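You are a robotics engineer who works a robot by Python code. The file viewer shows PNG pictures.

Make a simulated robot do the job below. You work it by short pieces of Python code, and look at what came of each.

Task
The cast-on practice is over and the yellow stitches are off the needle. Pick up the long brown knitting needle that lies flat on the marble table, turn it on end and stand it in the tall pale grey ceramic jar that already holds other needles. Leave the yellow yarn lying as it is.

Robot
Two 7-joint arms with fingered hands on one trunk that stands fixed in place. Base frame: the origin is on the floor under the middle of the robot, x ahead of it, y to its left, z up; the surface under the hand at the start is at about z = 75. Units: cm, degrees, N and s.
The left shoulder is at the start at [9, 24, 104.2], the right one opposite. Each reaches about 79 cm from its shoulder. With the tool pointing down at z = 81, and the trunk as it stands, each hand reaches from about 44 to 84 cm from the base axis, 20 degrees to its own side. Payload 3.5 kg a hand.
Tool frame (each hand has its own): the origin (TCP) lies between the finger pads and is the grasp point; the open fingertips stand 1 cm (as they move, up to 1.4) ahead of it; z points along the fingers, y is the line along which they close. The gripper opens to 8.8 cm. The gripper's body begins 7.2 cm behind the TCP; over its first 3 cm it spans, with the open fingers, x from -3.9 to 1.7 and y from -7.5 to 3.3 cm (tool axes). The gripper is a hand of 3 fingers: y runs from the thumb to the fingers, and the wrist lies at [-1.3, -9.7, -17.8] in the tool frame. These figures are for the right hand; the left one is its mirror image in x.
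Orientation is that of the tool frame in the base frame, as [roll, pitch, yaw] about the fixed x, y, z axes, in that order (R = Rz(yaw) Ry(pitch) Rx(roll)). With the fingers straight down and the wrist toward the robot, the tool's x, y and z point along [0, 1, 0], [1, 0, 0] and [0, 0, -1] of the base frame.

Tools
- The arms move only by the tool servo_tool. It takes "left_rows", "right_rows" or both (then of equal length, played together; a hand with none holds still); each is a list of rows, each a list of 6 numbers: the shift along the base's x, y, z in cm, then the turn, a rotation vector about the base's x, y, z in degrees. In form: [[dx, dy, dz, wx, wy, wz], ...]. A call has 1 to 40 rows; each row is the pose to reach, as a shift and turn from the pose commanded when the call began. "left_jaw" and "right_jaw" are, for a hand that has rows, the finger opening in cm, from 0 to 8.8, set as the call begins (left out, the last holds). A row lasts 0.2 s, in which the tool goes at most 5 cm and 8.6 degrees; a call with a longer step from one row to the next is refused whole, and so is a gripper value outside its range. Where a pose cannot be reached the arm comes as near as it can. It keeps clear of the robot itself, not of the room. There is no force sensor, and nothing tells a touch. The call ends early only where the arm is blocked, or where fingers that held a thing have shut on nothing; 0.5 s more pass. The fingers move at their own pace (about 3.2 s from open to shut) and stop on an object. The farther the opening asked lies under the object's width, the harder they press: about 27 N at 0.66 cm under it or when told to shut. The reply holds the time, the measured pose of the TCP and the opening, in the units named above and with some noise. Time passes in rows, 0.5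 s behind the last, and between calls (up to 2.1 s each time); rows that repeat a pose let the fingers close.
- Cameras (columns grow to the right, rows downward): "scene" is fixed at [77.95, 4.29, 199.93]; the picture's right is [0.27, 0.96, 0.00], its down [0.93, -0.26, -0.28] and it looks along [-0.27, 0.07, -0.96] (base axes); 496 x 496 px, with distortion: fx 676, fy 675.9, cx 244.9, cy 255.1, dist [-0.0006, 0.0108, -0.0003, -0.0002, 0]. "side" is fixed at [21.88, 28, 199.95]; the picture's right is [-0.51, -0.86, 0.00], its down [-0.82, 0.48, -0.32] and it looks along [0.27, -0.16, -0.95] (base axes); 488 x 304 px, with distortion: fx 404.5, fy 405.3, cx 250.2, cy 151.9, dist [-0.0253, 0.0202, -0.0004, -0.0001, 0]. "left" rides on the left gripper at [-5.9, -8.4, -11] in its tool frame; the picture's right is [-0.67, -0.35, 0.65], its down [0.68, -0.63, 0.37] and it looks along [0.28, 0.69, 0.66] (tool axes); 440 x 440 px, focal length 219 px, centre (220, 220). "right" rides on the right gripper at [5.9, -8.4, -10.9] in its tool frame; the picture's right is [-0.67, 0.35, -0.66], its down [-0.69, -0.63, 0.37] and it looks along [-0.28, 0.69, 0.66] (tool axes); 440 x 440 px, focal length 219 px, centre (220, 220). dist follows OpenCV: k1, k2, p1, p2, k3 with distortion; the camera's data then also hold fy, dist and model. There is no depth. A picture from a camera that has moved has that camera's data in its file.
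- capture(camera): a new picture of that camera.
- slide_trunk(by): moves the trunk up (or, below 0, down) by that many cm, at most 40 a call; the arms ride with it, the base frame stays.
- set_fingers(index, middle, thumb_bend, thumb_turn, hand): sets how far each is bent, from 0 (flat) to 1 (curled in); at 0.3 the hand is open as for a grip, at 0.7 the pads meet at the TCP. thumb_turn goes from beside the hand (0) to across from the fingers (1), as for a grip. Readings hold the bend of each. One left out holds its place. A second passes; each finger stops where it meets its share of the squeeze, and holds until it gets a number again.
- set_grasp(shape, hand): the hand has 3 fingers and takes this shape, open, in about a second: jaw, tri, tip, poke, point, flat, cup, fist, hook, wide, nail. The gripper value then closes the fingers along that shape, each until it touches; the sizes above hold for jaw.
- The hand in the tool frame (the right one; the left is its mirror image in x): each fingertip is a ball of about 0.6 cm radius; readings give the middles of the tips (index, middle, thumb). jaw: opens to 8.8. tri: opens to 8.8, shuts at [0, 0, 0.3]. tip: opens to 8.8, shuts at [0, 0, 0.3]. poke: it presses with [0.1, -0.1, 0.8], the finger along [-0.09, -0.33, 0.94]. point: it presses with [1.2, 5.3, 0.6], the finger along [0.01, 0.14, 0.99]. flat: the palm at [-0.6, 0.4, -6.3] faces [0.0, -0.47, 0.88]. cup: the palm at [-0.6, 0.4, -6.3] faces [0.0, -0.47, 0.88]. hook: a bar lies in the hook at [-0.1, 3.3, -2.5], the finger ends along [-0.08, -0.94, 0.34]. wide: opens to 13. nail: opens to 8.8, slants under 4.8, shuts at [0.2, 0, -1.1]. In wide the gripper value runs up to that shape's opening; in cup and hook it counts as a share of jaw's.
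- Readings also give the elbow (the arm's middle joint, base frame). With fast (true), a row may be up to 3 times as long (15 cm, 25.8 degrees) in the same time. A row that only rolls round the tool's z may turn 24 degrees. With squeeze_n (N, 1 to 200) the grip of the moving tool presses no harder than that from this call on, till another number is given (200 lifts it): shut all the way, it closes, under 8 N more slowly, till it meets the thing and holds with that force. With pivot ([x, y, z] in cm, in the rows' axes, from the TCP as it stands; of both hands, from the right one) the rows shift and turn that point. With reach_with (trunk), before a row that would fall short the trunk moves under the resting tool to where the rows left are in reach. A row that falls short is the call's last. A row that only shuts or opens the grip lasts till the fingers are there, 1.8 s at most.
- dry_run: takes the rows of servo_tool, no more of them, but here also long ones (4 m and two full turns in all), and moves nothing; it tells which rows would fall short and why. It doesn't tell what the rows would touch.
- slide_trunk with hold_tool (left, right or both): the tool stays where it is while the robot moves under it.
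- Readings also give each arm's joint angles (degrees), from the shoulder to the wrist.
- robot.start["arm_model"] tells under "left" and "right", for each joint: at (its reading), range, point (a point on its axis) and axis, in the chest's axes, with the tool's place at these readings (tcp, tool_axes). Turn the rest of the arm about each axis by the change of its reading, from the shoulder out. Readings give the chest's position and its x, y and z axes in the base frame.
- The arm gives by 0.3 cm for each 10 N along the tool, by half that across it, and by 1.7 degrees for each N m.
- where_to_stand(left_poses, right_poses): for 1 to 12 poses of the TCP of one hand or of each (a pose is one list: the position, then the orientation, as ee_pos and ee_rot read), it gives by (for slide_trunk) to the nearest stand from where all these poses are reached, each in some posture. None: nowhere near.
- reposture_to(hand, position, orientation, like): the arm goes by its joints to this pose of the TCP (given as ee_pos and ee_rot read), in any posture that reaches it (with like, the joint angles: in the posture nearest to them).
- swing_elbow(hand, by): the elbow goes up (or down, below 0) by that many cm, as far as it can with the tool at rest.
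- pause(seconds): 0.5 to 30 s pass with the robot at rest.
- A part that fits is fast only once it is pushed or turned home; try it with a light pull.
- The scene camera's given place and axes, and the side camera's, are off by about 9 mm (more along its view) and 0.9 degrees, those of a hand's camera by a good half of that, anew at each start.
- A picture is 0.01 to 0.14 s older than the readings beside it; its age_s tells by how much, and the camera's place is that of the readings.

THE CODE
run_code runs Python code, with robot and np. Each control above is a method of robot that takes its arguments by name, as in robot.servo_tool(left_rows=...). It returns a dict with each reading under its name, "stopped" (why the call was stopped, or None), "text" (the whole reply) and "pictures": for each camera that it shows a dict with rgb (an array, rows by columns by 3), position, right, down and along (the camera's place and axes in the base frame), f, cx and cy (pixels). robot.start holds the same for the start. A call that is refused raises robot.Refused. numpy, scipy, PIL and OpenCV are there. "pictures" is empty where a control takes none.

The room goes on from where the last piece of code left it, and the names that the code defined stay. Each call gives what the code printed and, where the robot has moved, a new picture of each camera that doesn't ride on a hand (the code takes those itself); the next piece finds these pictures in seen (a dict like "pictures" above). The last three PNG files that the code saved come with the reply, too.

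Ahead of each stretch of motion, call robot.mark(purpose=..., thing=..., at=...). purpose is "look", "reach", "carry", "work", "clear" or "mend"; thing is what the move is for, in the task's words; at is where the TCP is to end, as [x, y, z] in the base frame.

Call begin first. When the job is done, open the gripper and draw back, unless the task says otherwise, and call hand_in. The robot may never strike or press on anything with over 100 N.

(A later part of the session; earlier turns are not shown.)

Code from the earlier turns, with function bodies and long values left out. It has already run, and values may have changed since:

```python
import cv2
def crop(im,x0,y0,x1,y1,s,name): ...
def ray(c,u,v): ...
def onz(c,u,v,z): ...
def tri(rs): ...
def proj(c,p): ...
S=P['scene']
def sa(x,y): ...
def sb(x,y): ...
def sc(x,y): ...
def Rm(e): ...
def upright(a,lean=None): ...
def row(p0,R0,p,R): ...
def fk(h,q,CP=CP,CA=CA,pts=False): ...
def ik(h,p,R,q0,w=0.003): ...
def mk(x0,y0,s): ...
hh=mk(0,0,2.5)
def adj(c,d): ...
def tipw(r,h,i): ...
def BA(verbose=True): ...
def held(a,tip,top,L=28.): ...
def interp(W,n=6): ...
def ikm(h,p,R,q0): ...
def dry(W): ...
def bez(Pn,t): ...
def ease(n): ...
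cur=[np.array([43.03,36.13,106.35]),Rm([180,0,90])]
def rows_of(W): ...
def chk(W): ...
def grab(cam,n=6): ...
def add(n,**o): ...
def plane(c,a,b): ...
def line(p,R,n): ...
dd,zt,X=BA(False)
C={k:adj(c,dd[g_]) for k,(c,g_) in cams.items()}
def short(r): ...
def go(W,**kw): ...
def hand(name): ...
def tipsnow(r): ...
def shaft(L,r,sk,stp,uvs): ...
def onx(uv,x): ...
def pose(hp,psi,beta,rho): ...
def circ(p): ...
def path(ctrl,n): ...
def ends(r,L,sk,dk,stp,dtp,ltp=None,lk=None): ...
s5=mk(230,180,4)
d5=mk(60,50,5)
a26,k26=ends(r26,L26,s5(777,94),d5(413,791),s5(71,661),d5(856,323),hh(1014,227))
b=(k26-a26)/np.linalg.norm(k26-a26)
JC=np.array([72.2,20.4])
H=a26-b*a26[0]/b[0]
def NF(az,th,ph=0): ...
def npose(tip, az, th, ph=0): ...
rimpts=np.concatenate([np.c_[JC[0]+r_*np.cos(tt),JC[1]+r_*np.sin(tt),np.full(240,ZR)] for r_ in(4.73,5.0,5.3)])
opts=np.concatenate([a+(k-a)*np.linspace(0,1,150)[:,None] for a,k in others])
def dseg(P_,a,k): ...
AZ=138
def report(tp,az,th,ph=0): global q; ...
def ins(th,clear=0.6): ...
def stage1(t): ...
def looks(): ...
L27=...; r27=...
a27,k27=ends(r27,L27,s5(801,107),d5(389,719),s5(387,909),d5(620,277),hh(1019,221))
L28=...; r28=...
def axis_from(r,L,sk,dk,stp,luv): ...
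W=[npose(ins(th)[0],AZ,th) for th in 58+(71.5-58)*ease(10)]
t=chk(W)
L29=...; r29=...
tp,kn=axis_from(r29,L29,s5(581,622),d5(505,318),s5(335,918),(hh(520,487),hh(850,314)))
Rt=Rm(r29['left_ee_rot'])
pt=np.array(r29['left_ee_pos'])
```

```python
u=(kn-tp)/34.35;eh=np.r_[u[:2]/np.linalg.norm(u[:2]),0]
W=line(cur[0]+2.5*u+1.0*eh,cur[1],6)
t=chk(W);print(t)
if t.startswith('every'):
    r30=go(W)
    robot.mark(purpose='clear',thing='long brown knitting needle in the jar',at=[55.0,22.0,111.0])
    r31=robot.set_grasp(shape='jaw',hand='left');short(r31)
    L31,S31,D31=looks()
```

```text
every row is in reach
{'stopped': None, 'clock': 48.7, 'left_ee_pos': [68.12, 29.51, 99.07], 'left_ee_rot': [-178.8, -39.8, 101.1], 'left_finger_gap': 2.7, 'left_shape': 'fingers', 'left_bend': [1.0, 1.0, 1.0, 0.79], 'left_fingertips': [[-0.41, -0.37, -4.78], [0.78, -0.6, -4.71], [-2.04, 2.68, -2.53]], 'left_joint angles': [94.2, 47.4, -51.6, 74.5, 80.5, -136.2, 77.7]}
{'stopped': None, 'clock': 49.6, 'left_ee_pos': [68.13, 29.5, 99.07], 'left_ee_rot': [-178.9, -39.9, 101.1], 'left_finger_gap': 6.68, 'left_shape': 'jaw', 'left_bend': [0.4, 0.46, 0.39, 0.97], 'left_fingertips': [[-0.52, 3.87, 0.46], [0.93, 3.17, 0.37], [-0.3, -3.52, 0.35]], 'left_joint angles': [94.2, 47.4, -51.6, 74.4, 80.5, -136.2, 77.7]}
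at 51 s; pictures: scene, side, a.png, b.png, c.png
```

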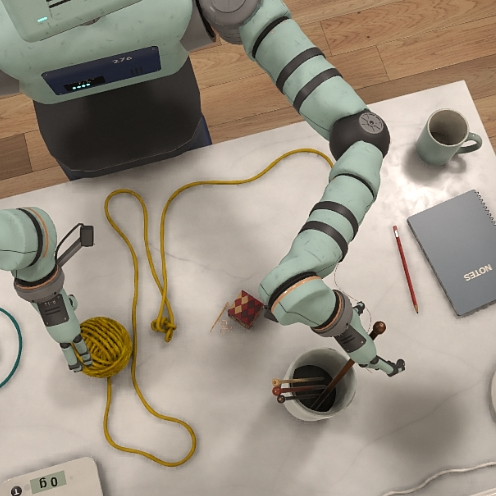

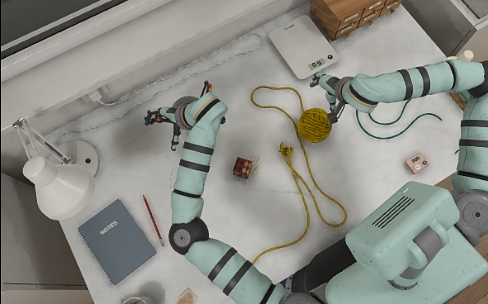

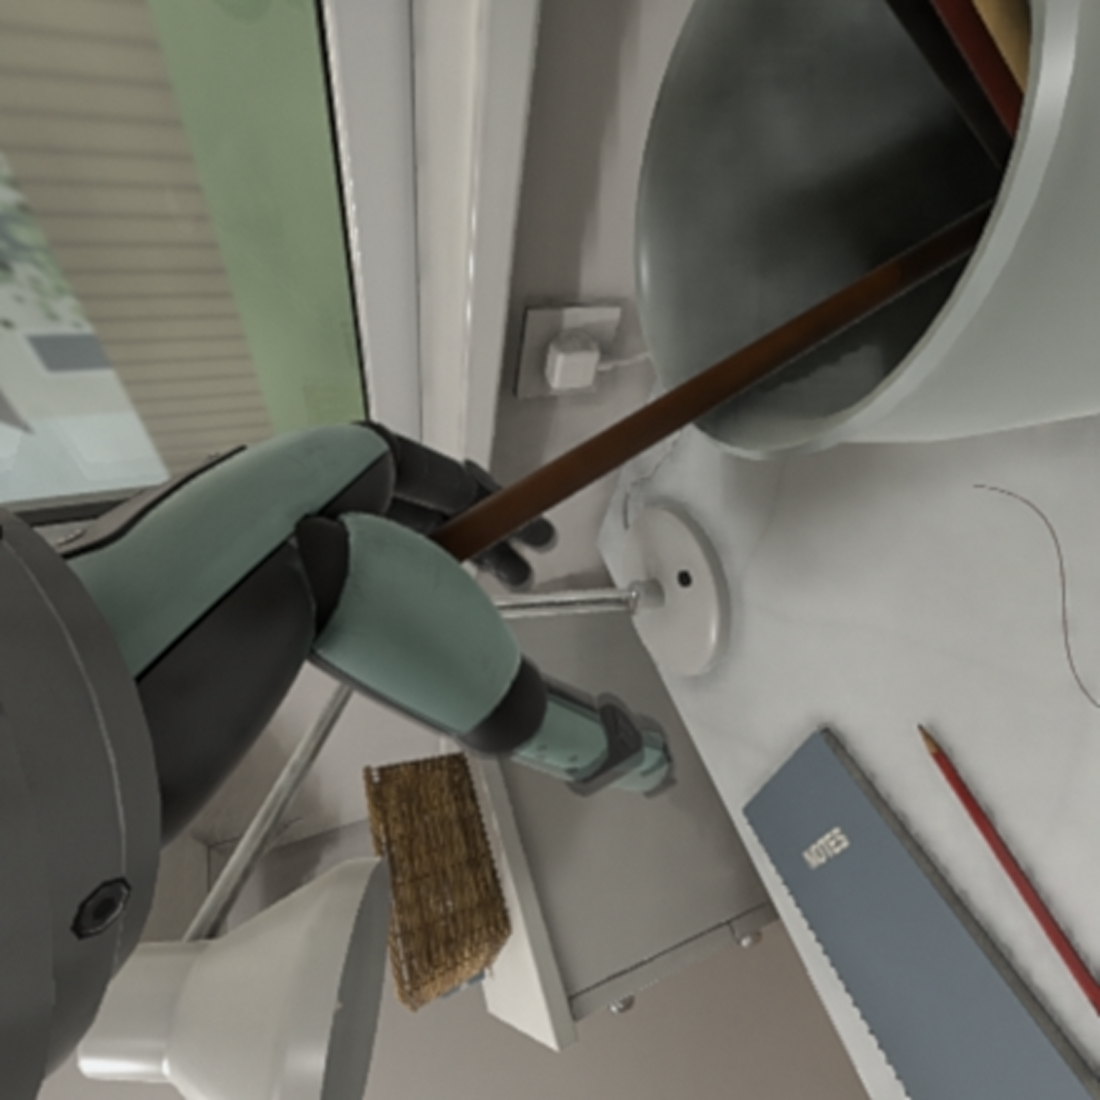

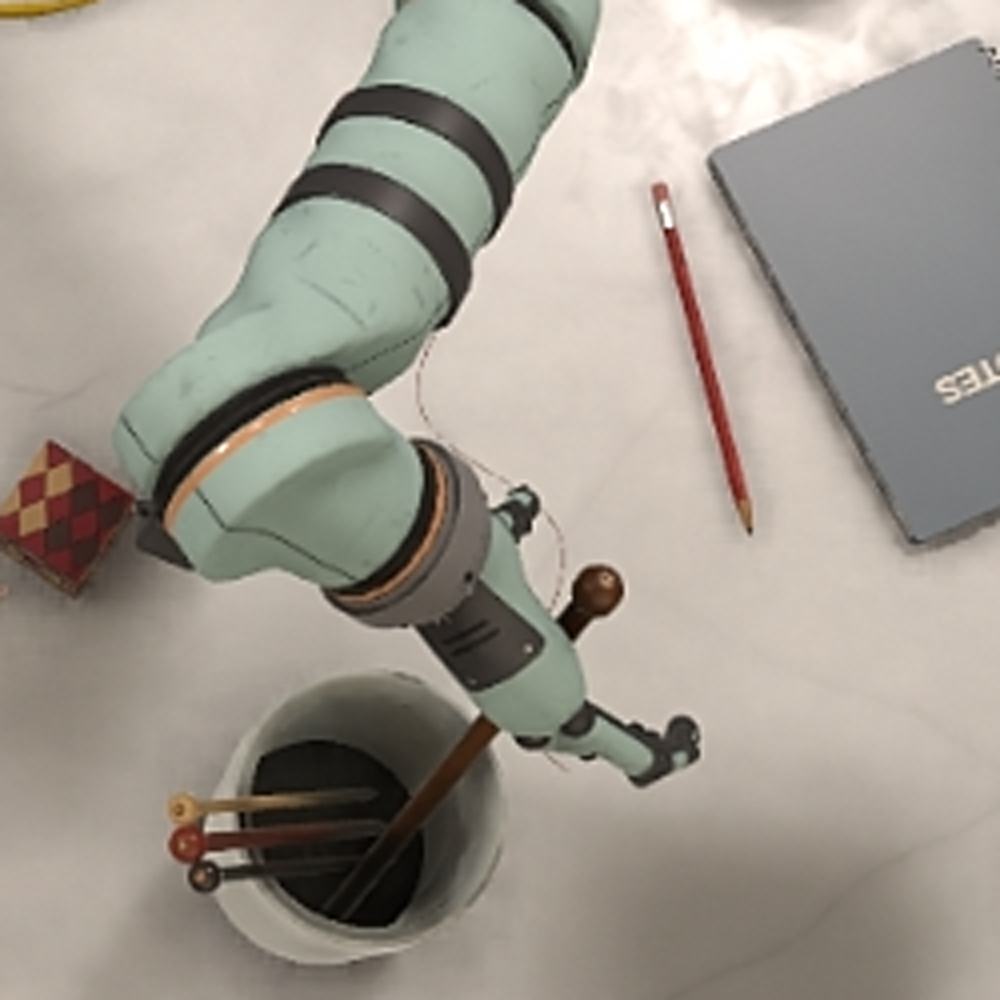

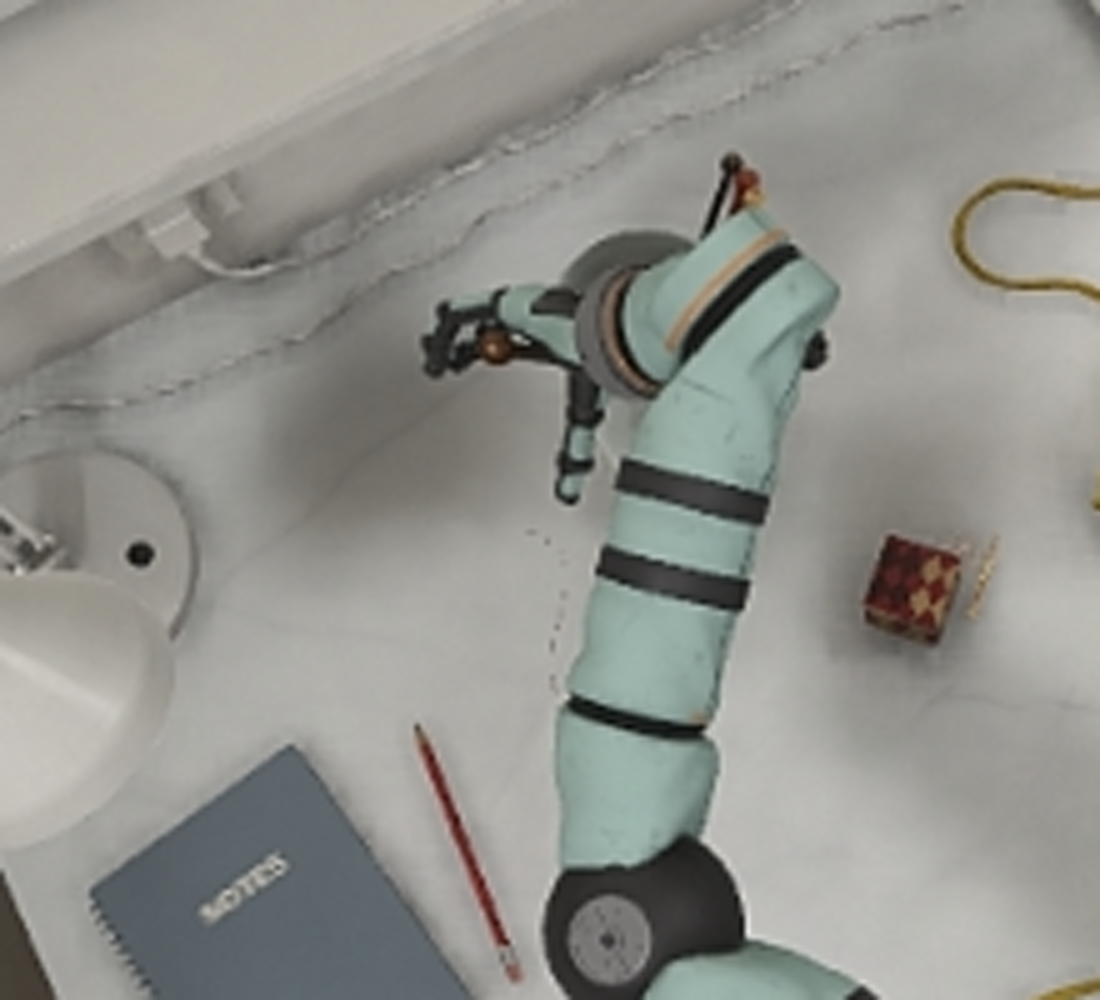

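```python
tp,kn=axis_from(r31,L31,s5(598,590),d5(495,346),s5(335,918),(hh(520,500),hh(900,275)))
zt_=cur[1].apply([0,0,1]);p_=cur[0].copy()
ctrl=[p_,p_-10*zt_,p_-18*zt_+[-2,1,0],np.array([56,21,113.])]
W=[(bez(ctrl,t),cur[1]) for t in ease(14)]
hp_=np.array([[-0.5,4.9,0.2],[0.9,5,0.3],[0,-5,0.1],[1,5.3,-2.5],[-0.6,4.5,-3],[1,2.4,-5.5],[-5.9,-8.4,-11]])
cl=[]
for t in np.linspace(0,1,40):
    w=bez(ctrl,t)+cur[1].apply(hp_);cl.append((dseg(w,tp,kn),min(np.linalg.norm(opts-x,axis=1).min() for x in w)))
cl=np.array(cl);print(cl.min(0),cl[::4,0])
t=chk(W);print(t)
if t.startswith('every') and cl.min()>1.8:
    r32=go(W)
    L32,S32,D32=looks()
```

```text
knob [ 68.04  28.29 107.82] [0.04, 0.04] tip [76.29 18.82 75.85] r 4.382018261029217 theta 68.55972939679639 az 131.061170010604 rim 0.5542727749559825 oth 0.9006683973341553
[2.04 8.93] [2.04 3.51 4.07 4.62 5.27 5.87 6.32 6.85 7.65 9.02]
every row is in reach
{'stopped': None, 'clock': 56.4, 'left_ee_pos': [55.95, 20.83, 113.11], 'left_ee_rot': [-179.0, -39.9, 101.2], 'left_finger_gap': 8.19, 'left_shape': 'jaw', 'left_bend': [0.3, 0.3, 0.35, 0.97], 'left_fingertips': [[-0.49, 4.84, 0.21], [0.92, 4.95, 0.37], [-0.04, -5.12, 0.05]], 'left_joint angles': [140.6, 55.4, -95.0, 91.7, 133.7, -142.5, 105.8]}
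at 58 s; pictures: scene, side, a.png, b.png, c.png
```

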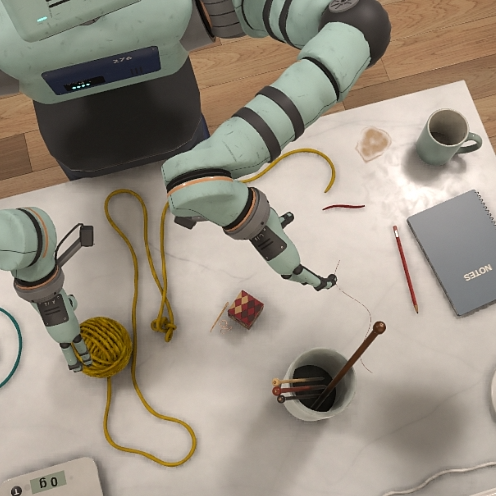

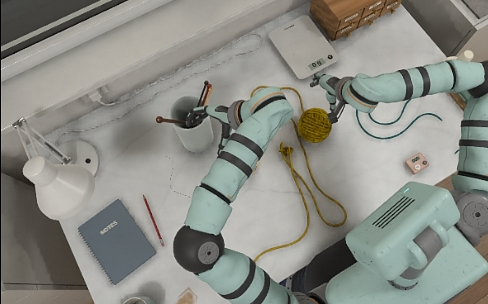

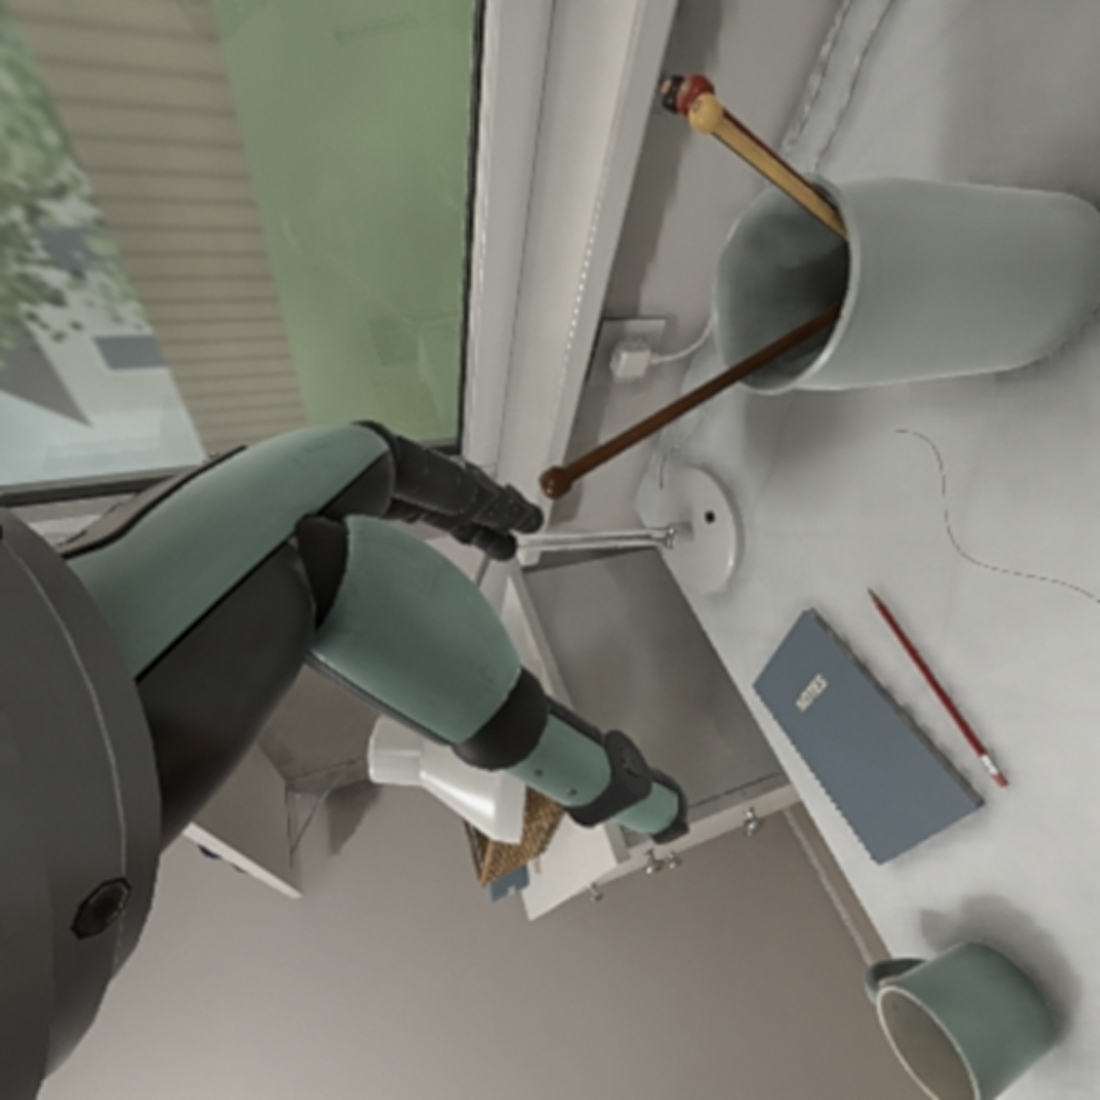

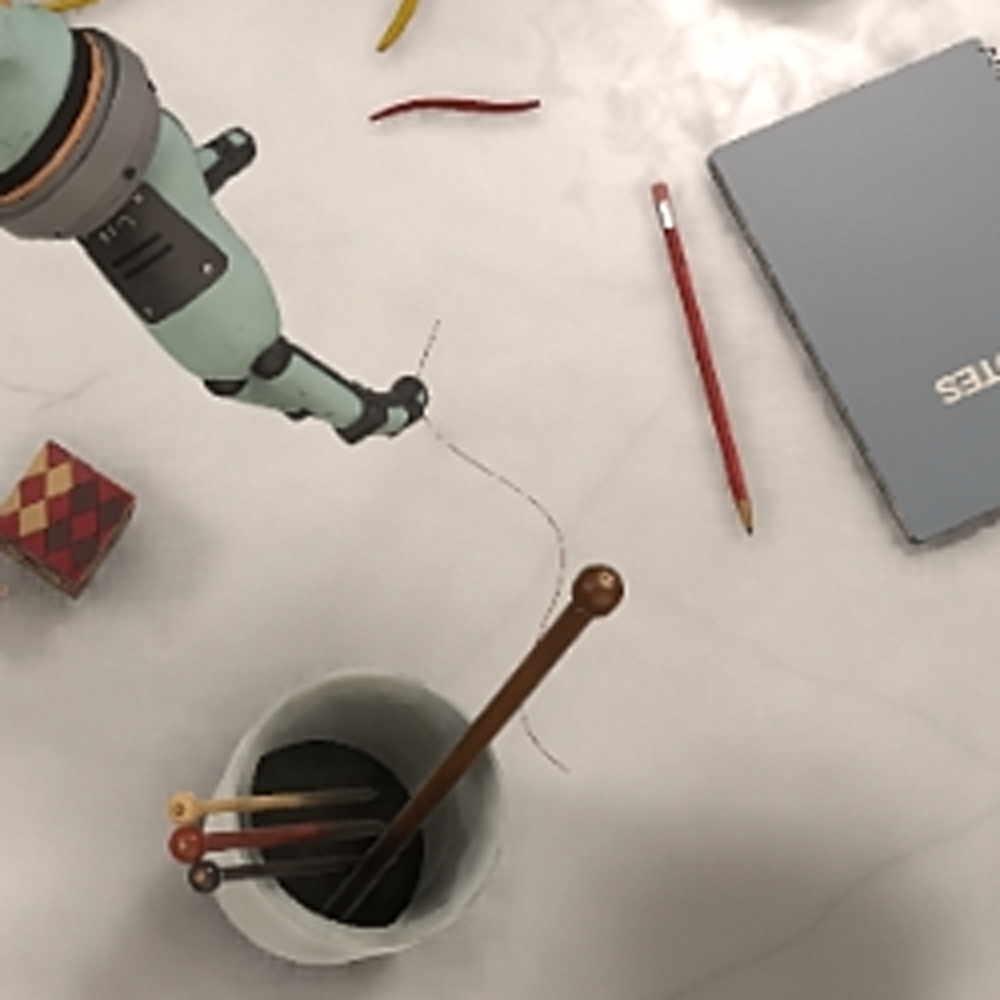

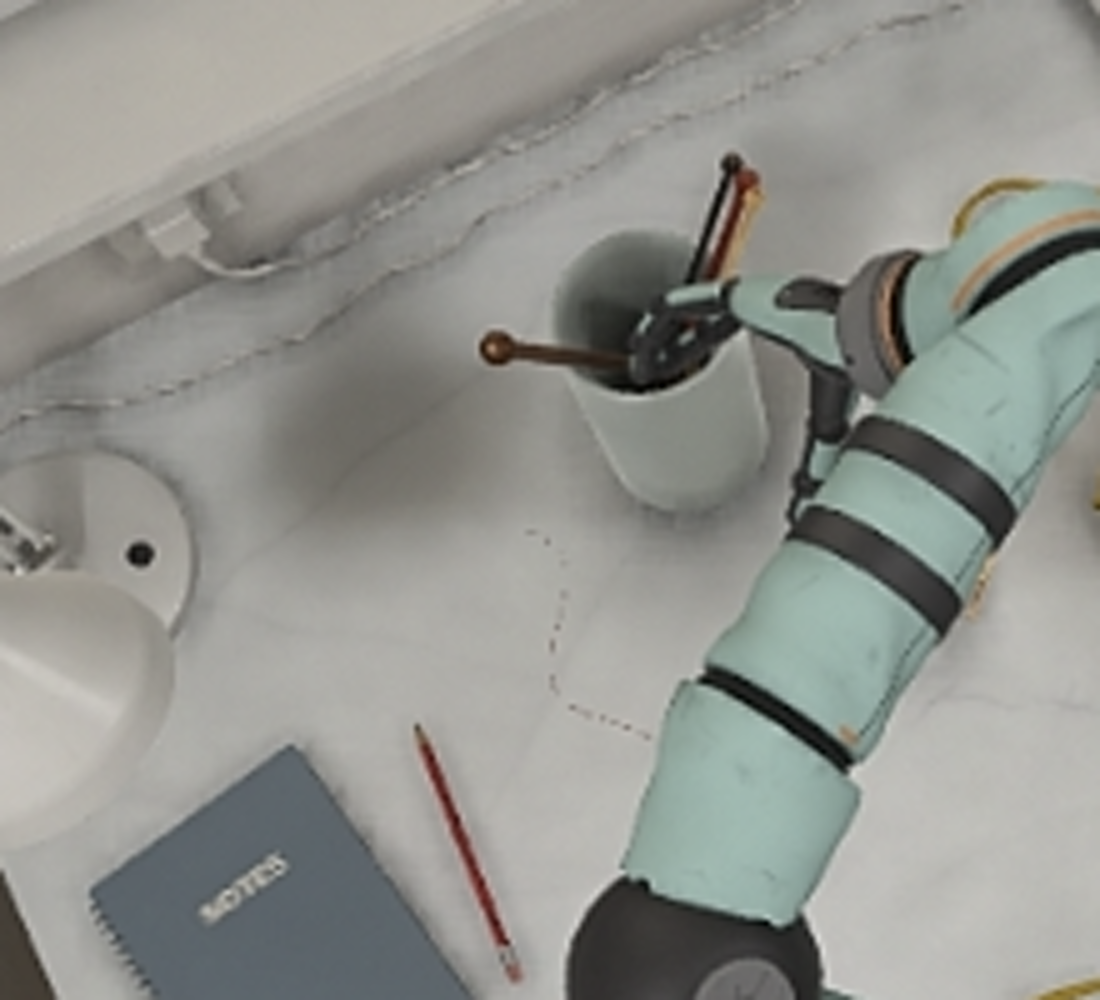

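```python
Sf,_=grab('scene',2)
a=cv2.cvtColor(S['rgb'],cv2.COLOR_RGB2GRAY);b_=cv2.cvtColor(Sf['rgb'],cv2.COLOR_RGB2GRAY)
crop(np.dstack([a,b_,b_]),0,80,496,496,2.3,'a.png')
print(tri([ray(C['S'],*s5(598,590)),ray(C['D'],*d5(496,348)),ray(adj(L32,dd['L']),*hh(555,482))]))
```

```text
(array([ 68.03,  28.3 , 107.65]), [0.02, 0.03, 0.03])
at 60 s; pictures: a.png
```

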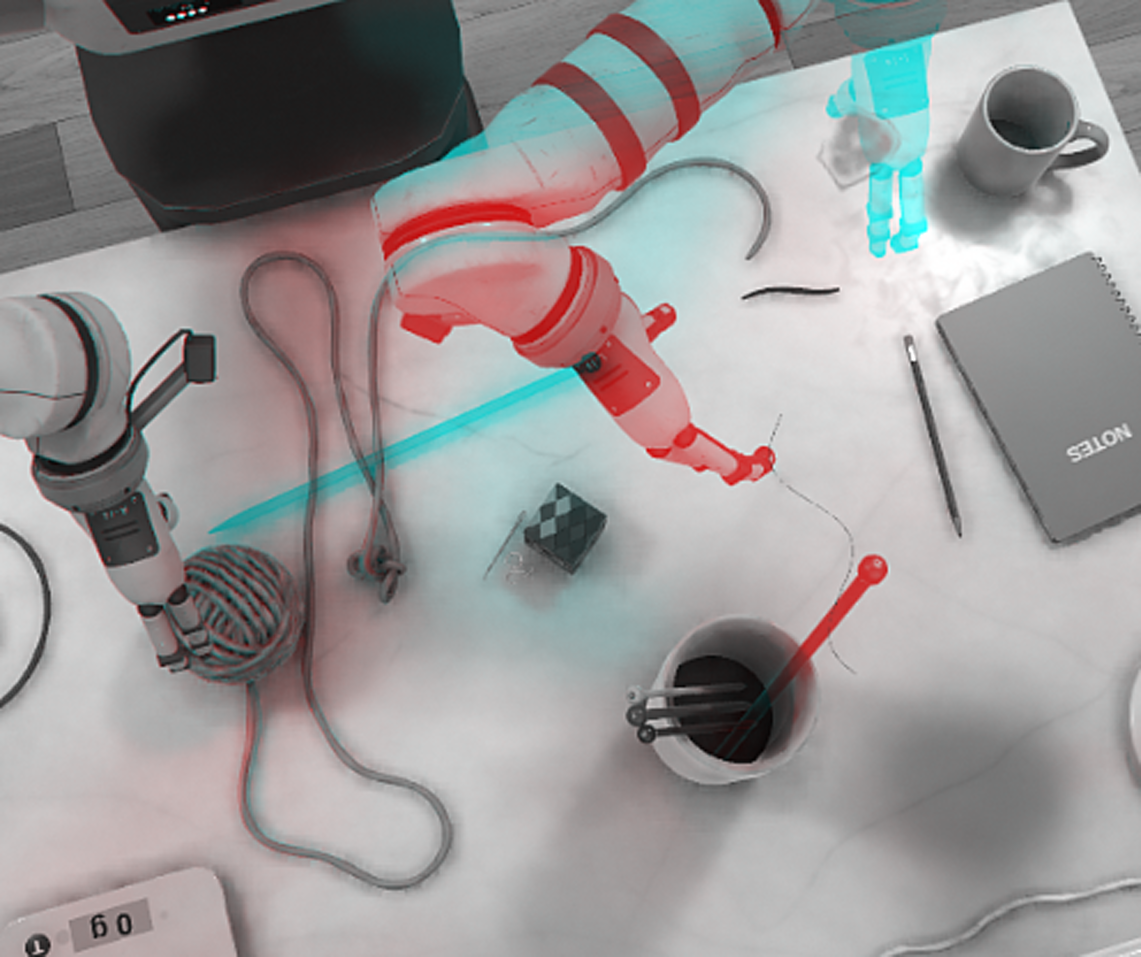

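Request:
hand_in()

```text
Handed in.
```

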